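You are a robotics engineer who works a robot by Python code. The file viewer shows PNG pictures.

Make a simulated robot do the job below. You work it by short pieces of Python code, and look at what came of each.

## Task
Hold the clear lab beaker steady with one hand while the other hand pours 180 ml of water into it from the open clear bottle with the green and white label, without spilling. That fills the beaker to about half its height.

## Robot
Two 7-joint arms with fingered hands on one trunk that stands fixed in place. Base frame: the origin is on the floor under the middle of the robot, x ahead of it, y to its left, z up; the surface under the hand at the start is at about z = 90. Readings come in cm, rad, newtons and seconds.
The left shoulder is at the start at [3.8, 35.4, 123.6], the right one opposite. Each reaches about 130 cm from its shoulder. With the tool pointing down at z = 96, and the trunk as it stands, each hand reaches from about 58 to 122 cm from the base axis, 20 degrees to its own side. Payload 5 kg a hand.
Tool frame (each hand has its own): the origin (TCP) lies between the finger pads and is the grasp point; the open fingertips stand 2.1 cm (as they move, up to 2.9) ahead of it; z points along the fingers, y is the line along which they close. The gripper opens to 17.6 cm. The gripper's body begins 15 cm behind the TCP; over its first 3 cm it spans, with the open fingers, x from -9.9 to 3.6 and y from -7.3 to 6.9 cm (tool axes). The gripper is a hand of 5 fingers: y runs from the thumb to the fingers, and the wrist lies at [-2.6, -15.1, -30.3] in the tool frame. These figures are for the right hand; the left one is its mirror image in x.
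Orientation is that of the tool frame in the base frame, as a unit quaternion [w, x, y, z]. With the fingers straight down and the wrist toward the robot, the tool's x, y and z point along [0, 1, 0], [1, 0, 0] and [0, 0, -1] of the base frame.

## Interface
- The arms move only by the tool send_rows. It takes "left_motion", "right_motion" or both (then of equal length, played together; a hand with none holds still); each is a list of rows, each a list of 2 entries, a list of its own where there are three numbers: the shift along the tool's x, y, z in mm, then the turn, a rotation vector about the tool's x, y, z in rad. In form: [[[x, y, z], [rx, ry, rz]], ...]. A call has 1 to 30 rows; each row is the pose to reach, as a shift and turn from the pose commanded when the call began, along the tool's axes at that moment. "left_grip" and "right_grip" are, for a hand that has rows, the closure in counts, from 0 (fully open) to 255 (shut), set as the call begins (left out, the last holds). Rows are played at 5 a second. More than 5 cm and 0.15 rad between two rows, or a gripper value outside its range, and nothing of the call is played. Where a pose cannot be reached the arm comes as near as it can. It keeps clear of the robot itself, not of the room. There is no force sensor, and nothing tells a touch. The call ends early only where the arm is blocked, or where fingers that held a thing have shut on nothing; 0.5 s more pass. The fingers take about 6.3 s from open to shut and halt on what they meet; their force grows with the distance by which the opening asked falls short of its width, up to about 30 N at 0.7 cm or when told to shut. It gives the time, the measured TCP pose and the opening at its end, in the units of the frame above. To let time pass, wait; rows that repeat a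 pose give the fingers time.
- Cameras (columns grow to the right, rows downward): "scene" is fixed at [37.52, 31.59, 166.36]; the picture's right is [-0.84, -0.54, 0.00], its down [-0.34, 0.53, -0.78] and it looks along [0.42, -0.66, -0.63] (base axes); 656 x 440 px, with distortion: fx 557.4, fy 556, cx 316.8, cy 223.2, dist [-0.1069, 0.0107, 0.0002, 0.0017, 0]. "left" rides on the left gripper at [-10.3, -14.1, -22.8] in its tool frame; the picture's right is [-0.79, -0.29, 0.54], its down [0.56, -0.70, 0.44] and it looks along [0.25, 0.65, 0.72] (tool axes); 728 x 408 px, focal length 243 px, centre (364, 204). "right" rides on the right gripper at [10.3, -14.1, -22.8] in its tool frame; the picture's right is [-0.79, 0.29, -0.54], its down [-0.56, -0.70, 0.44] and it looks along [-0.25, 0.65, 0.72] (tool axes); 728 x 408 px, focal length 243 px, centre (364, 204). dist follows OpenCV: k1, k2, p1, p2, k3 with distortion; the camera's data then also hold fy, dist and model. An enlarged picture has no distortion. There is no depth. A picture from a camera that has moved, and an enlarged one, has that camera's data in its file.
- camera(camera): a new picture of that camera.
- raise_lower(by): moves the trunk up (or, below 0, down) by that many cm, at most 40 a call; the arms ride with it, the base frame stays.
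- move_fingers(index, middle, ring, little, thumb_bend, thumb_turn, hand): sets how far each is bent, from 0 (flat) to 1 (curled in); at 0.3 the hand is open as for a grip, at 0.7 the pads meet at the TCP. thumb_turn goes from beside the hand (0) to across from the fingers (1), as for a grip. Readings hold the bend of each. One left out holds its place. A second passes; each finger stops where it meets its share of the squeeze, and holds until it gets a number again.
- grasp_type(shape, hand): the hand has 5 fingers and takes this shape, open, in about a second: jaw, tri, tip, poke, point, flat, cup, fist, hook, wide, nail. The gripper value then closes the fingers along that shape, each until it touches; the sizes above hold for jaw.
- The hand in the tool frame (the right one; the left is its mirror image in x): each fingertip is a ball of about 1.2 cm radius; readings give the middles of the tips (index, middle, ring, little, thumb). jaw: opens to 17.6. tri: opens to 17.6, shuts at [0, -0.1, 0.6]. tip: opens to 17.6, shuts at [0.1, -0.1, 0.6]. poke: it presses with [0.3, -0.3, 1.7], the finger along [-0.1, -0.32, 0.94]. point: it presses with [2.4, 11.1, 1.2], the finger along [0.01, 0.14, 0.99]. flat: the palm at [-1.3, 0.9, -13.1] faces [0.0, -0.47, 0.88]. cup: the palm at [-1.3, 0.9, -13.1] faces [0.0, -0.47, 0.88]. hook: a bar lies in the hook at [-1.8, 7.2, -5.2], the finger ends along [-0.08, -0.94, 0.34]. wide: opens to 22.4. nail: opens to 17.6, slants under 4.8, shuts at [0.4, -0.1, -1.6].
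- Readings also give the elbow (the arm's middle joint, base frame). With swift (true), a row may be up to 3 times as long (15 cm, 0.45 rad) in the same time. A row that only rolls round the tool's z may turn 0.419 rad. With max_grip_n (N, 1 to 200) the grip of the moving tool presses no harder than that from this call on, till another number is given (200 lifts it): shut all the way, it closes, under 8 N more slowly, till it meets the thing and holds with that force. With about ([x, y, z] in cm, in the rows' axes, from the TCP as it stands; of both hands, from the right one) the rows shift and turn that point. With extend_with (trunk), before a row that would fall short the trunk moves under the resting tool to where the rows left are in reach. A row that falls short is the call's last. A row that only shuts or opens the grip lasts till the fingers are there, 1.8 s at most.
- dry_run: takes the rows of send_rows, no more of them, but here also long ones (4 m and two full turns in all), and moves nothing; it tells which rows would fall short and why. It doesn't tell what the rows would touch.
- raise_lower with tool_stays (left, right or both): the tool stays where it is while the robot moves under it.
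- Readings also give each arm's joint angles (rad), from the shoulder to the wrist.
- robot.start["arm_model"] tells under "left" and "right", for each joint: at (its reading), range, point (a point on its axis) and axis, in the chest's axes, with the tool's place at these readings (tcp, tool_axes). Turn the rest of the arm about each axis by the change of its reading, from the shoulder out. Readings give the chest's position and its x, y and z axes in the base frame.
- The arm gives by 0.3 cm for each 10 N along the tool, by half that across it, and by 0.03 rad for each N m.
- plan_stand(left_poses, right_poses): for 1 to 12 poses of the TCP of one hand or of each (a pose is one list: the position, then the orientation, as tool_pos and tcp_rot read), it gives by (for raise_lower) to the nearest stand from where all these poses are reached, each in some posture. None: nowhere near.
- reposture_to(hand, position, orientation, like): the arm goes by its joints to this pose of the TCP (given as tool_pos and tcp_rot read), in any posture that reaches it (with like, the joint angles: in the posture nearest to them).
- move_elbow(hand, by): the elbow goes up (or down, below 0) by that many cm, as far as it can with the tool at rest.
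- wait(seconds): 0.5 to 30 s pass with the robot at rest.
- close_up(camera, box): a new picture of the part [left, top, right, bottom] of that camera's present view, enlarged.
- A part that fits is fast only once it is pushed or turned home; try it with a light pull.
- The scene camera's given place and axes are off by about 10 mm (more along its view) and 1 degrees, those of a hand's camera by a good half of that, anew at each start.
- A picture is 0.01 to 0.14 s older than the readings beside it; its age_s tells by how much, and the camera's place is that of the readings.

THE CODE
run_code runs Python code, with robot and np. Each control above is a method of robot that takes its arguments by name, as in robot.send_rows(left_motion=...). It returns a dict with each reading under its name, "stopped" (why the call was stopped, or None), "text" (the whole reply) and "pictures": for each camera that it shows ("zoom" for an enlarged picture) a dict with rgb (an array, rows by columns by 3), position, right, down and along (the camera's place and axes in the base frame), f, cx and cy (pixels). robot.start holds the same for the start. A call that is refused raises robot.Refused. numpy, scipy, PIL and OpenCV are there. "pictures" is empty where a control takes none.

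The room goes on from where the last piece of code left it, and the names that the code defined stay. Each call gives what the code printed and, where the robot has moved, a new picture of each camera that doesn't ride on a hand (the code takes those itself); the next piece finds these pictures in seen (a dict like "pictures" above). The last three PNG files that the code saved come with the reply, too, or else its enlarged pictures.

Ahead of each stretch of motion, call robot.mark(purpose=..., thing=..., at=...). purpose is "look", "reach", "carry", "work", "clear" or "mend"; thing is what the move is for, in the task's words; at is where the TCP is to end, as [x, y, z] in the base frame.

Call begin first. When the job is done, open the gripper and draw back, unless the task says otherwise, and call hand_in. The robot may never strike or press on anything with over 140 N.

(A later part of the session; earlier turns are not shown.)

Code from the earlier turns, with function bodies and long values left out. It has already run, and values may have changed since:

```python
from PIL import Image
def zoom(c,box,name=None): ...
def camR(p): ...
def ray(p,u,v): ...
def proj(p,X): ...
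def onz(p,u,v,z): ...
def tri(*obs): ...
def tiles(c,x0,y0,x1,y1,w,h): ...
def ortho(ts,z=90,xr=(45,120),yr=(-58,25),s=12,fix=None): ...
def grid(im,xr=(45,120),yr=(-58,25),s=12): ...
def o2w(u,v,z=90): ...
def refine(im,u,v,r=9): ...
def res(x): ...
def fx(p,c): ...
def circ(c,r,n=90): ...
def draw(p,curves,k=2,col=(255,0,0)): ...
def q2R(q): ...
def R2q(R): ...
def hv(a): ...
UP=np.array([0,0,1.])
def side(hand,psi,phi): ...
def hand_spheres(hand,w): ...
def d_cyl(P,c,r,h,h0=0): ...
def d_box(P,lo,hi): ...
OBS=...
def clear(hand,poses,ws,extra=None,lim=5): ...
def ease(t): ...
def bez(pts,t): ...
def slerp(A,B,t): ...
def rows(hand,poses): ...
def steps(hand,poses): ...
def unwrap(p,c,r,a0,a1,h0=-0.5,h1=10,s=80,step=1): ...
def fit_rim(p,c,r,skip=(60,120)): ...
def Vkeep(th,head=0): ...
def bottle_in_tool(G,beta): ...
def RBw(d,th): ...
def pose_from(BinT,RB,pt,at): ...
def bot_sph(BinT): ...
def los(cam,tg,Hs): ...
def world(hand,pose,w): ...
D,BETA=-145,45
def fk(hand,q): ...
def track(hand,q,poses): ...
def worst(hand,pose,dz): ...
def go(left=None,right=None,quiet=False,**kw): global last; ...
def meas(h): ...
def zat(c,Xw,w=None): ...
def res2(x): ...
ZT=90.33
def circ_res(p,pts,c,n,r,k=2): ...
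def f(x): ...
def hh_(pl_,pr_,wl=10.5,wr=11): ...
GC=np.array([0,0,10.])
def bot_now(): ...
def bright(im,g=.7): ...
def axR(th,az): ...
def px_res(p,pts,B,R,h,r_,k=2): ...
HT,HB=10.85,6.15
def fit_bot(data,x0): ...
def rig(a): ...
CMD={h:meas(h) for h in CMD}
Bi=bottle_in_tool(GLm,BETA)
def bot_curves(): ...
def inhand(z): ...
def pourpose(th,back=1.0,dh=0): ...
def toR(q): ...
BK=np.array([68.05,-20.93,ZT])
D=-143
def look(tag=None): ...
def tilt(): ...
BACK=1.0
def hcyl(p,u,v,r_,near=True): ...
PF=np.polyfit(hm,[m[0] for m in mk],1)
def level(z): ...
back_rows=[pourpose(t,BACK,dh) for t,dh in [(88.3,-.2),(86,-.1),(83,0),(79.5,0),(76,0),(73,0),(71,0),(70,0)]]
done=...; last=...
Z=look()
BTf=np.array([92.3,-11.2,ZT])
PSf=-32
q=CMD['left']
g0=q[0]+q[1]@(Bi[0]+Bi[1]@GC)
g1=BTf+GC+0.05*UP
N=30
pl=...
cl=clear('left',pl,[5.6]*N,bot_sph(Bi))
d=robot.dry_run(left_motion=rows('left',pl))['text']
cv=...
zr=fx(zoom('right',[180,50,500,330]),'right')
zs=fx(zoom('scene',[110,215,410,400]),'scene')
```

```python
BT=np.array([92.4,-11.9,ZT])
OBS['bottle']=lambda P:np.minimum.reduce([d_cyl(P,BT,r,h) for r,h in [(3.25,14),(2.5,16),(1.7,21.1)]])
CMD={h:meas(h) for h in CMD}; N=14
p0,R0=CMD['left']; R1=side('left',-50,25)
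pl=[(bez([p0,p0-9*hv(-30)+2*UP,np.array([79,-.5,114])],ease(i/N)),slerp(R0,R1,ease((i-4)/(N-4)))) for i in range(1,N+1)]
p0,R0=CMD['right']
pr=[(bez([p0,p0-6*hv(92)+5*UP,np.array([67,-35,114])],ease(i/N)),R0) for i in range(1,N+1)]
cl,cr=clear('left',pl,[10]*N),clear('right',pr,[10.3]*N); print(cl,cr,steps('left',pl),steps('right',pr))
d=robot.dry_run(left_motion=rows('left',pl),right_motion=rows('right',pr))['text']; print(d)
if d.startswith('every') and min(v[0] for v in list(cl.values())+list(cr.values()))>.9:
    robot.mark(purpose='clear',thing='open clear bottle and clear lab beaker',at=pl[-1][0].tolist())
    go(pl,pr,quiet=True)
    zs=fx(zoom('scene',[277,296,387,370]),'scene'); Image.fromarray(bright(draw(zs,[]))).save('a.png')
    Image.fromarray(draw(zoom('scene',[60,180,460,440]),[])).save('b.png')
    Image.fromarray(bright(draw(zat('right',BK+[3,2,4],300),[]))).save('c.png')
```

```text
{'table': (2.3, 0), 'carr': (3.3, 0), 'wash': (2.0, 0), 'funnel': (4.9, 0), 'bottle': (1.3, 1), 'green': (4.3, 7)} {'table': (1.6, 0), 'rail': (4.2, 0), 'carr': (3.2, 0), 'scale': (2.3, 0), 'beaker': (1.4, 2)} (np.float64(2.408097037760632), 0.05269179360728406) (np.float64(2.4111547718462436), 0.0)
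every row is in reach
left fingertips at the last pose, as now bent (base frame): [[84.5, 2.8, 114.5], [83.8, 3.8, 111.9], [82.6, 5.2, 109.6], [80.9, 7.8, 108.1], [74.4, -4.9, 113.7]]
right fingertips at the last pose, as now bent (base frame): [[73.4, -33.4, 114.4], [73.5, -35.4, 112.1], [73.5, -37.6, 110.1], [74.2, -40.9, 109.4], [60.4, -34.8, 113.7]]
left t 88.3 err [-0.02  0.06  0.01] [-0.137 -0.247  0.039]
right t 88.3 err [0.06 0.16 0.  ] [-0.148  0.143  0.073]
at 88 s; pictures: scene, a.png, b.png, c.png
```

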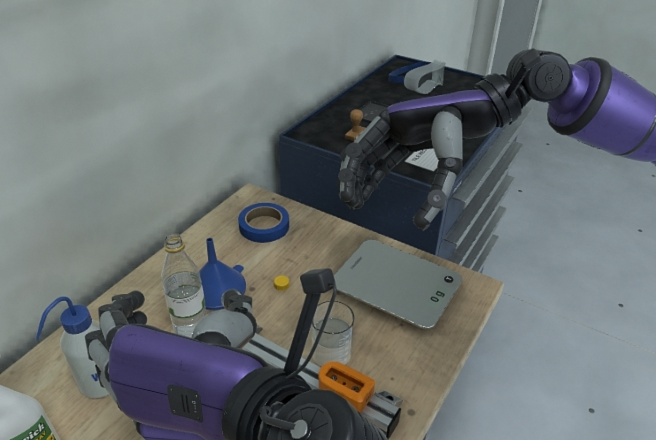

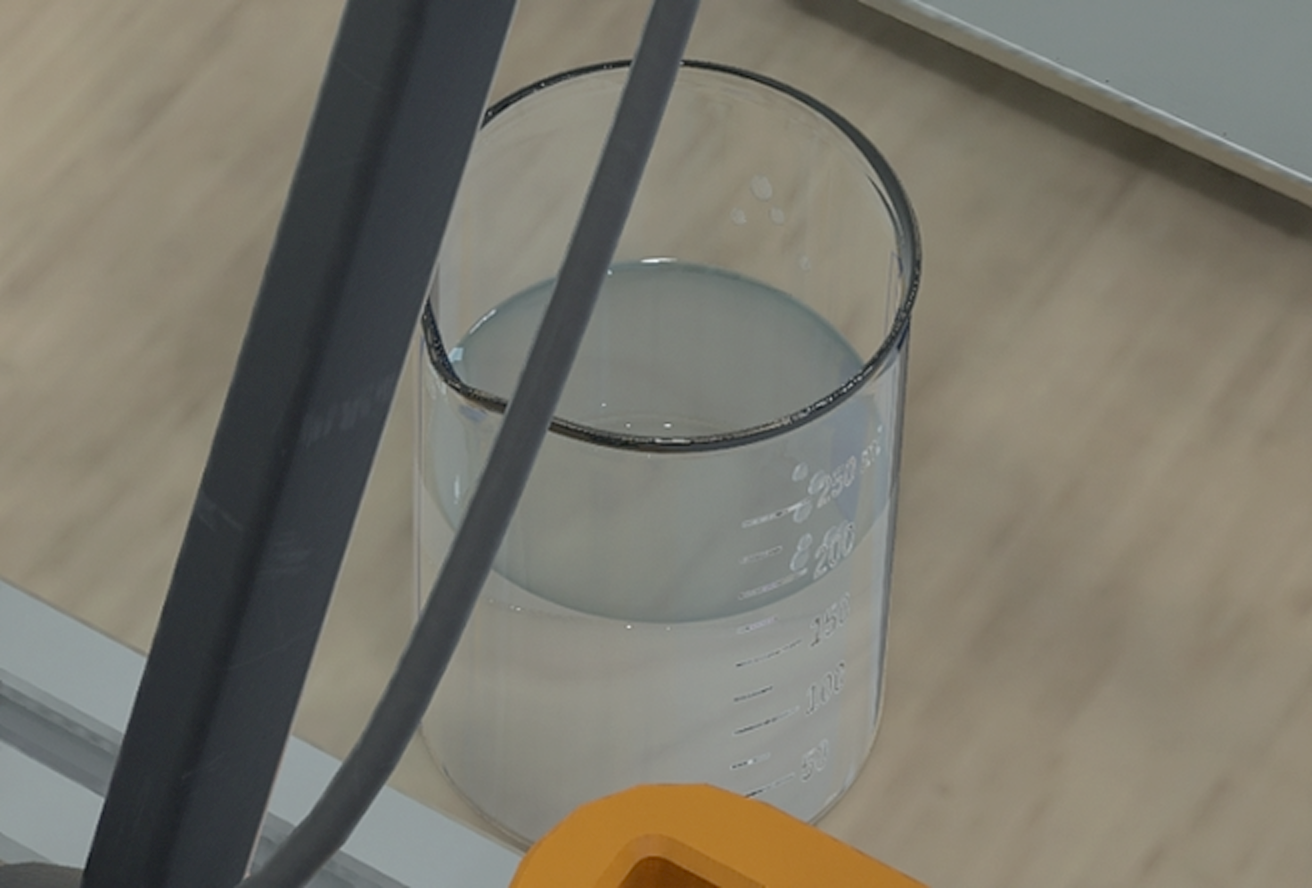

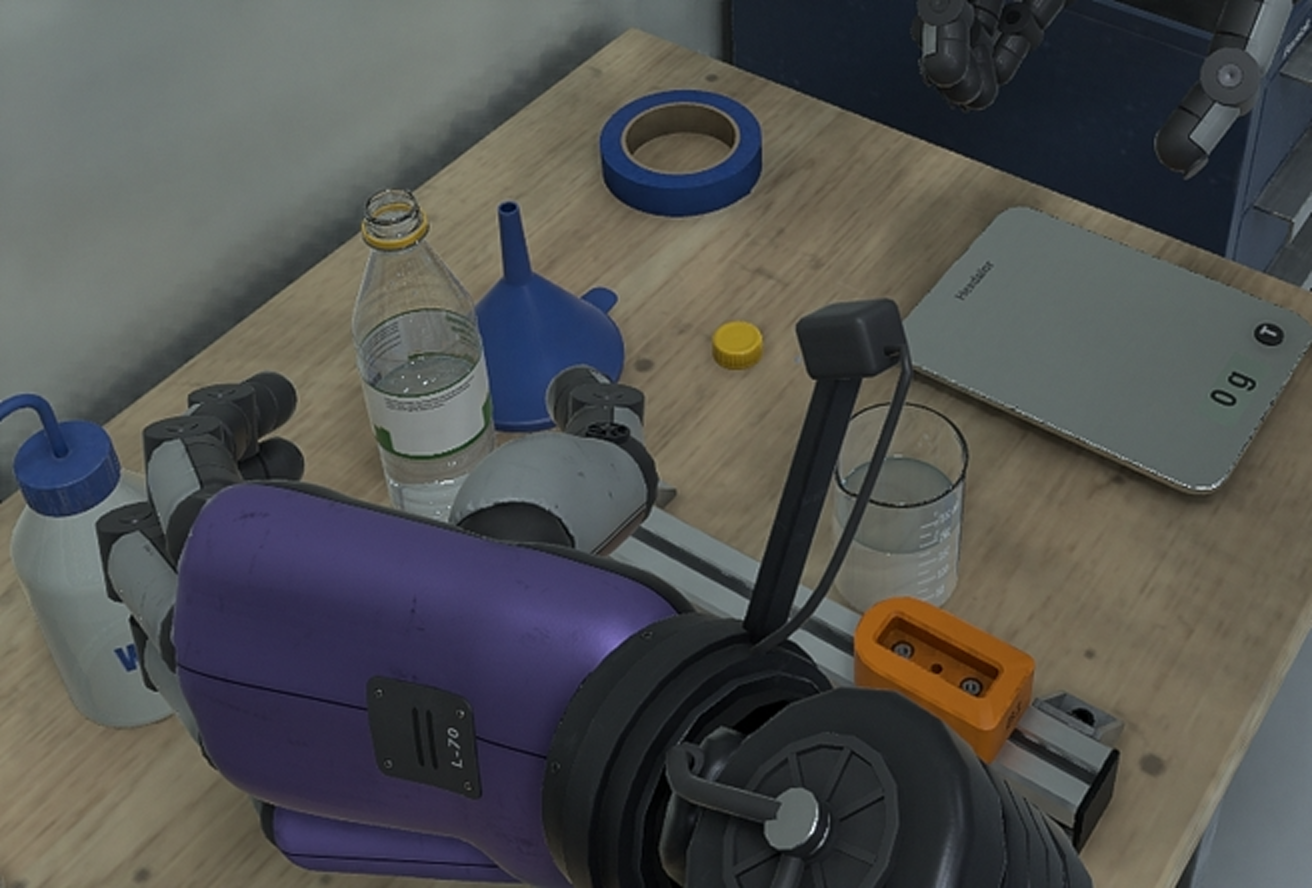

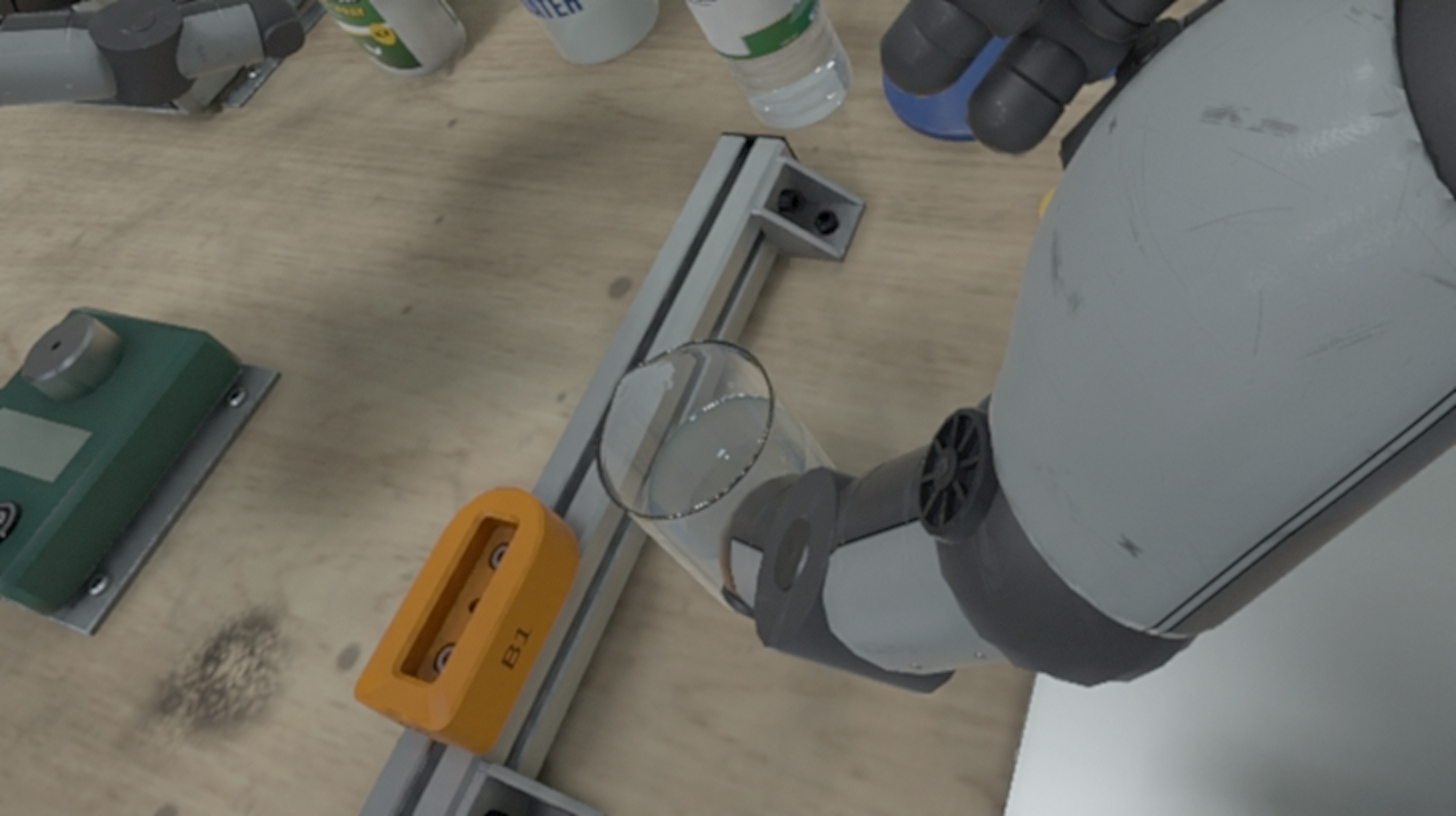

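Request:
hand_in()

```text
Handed in.
```

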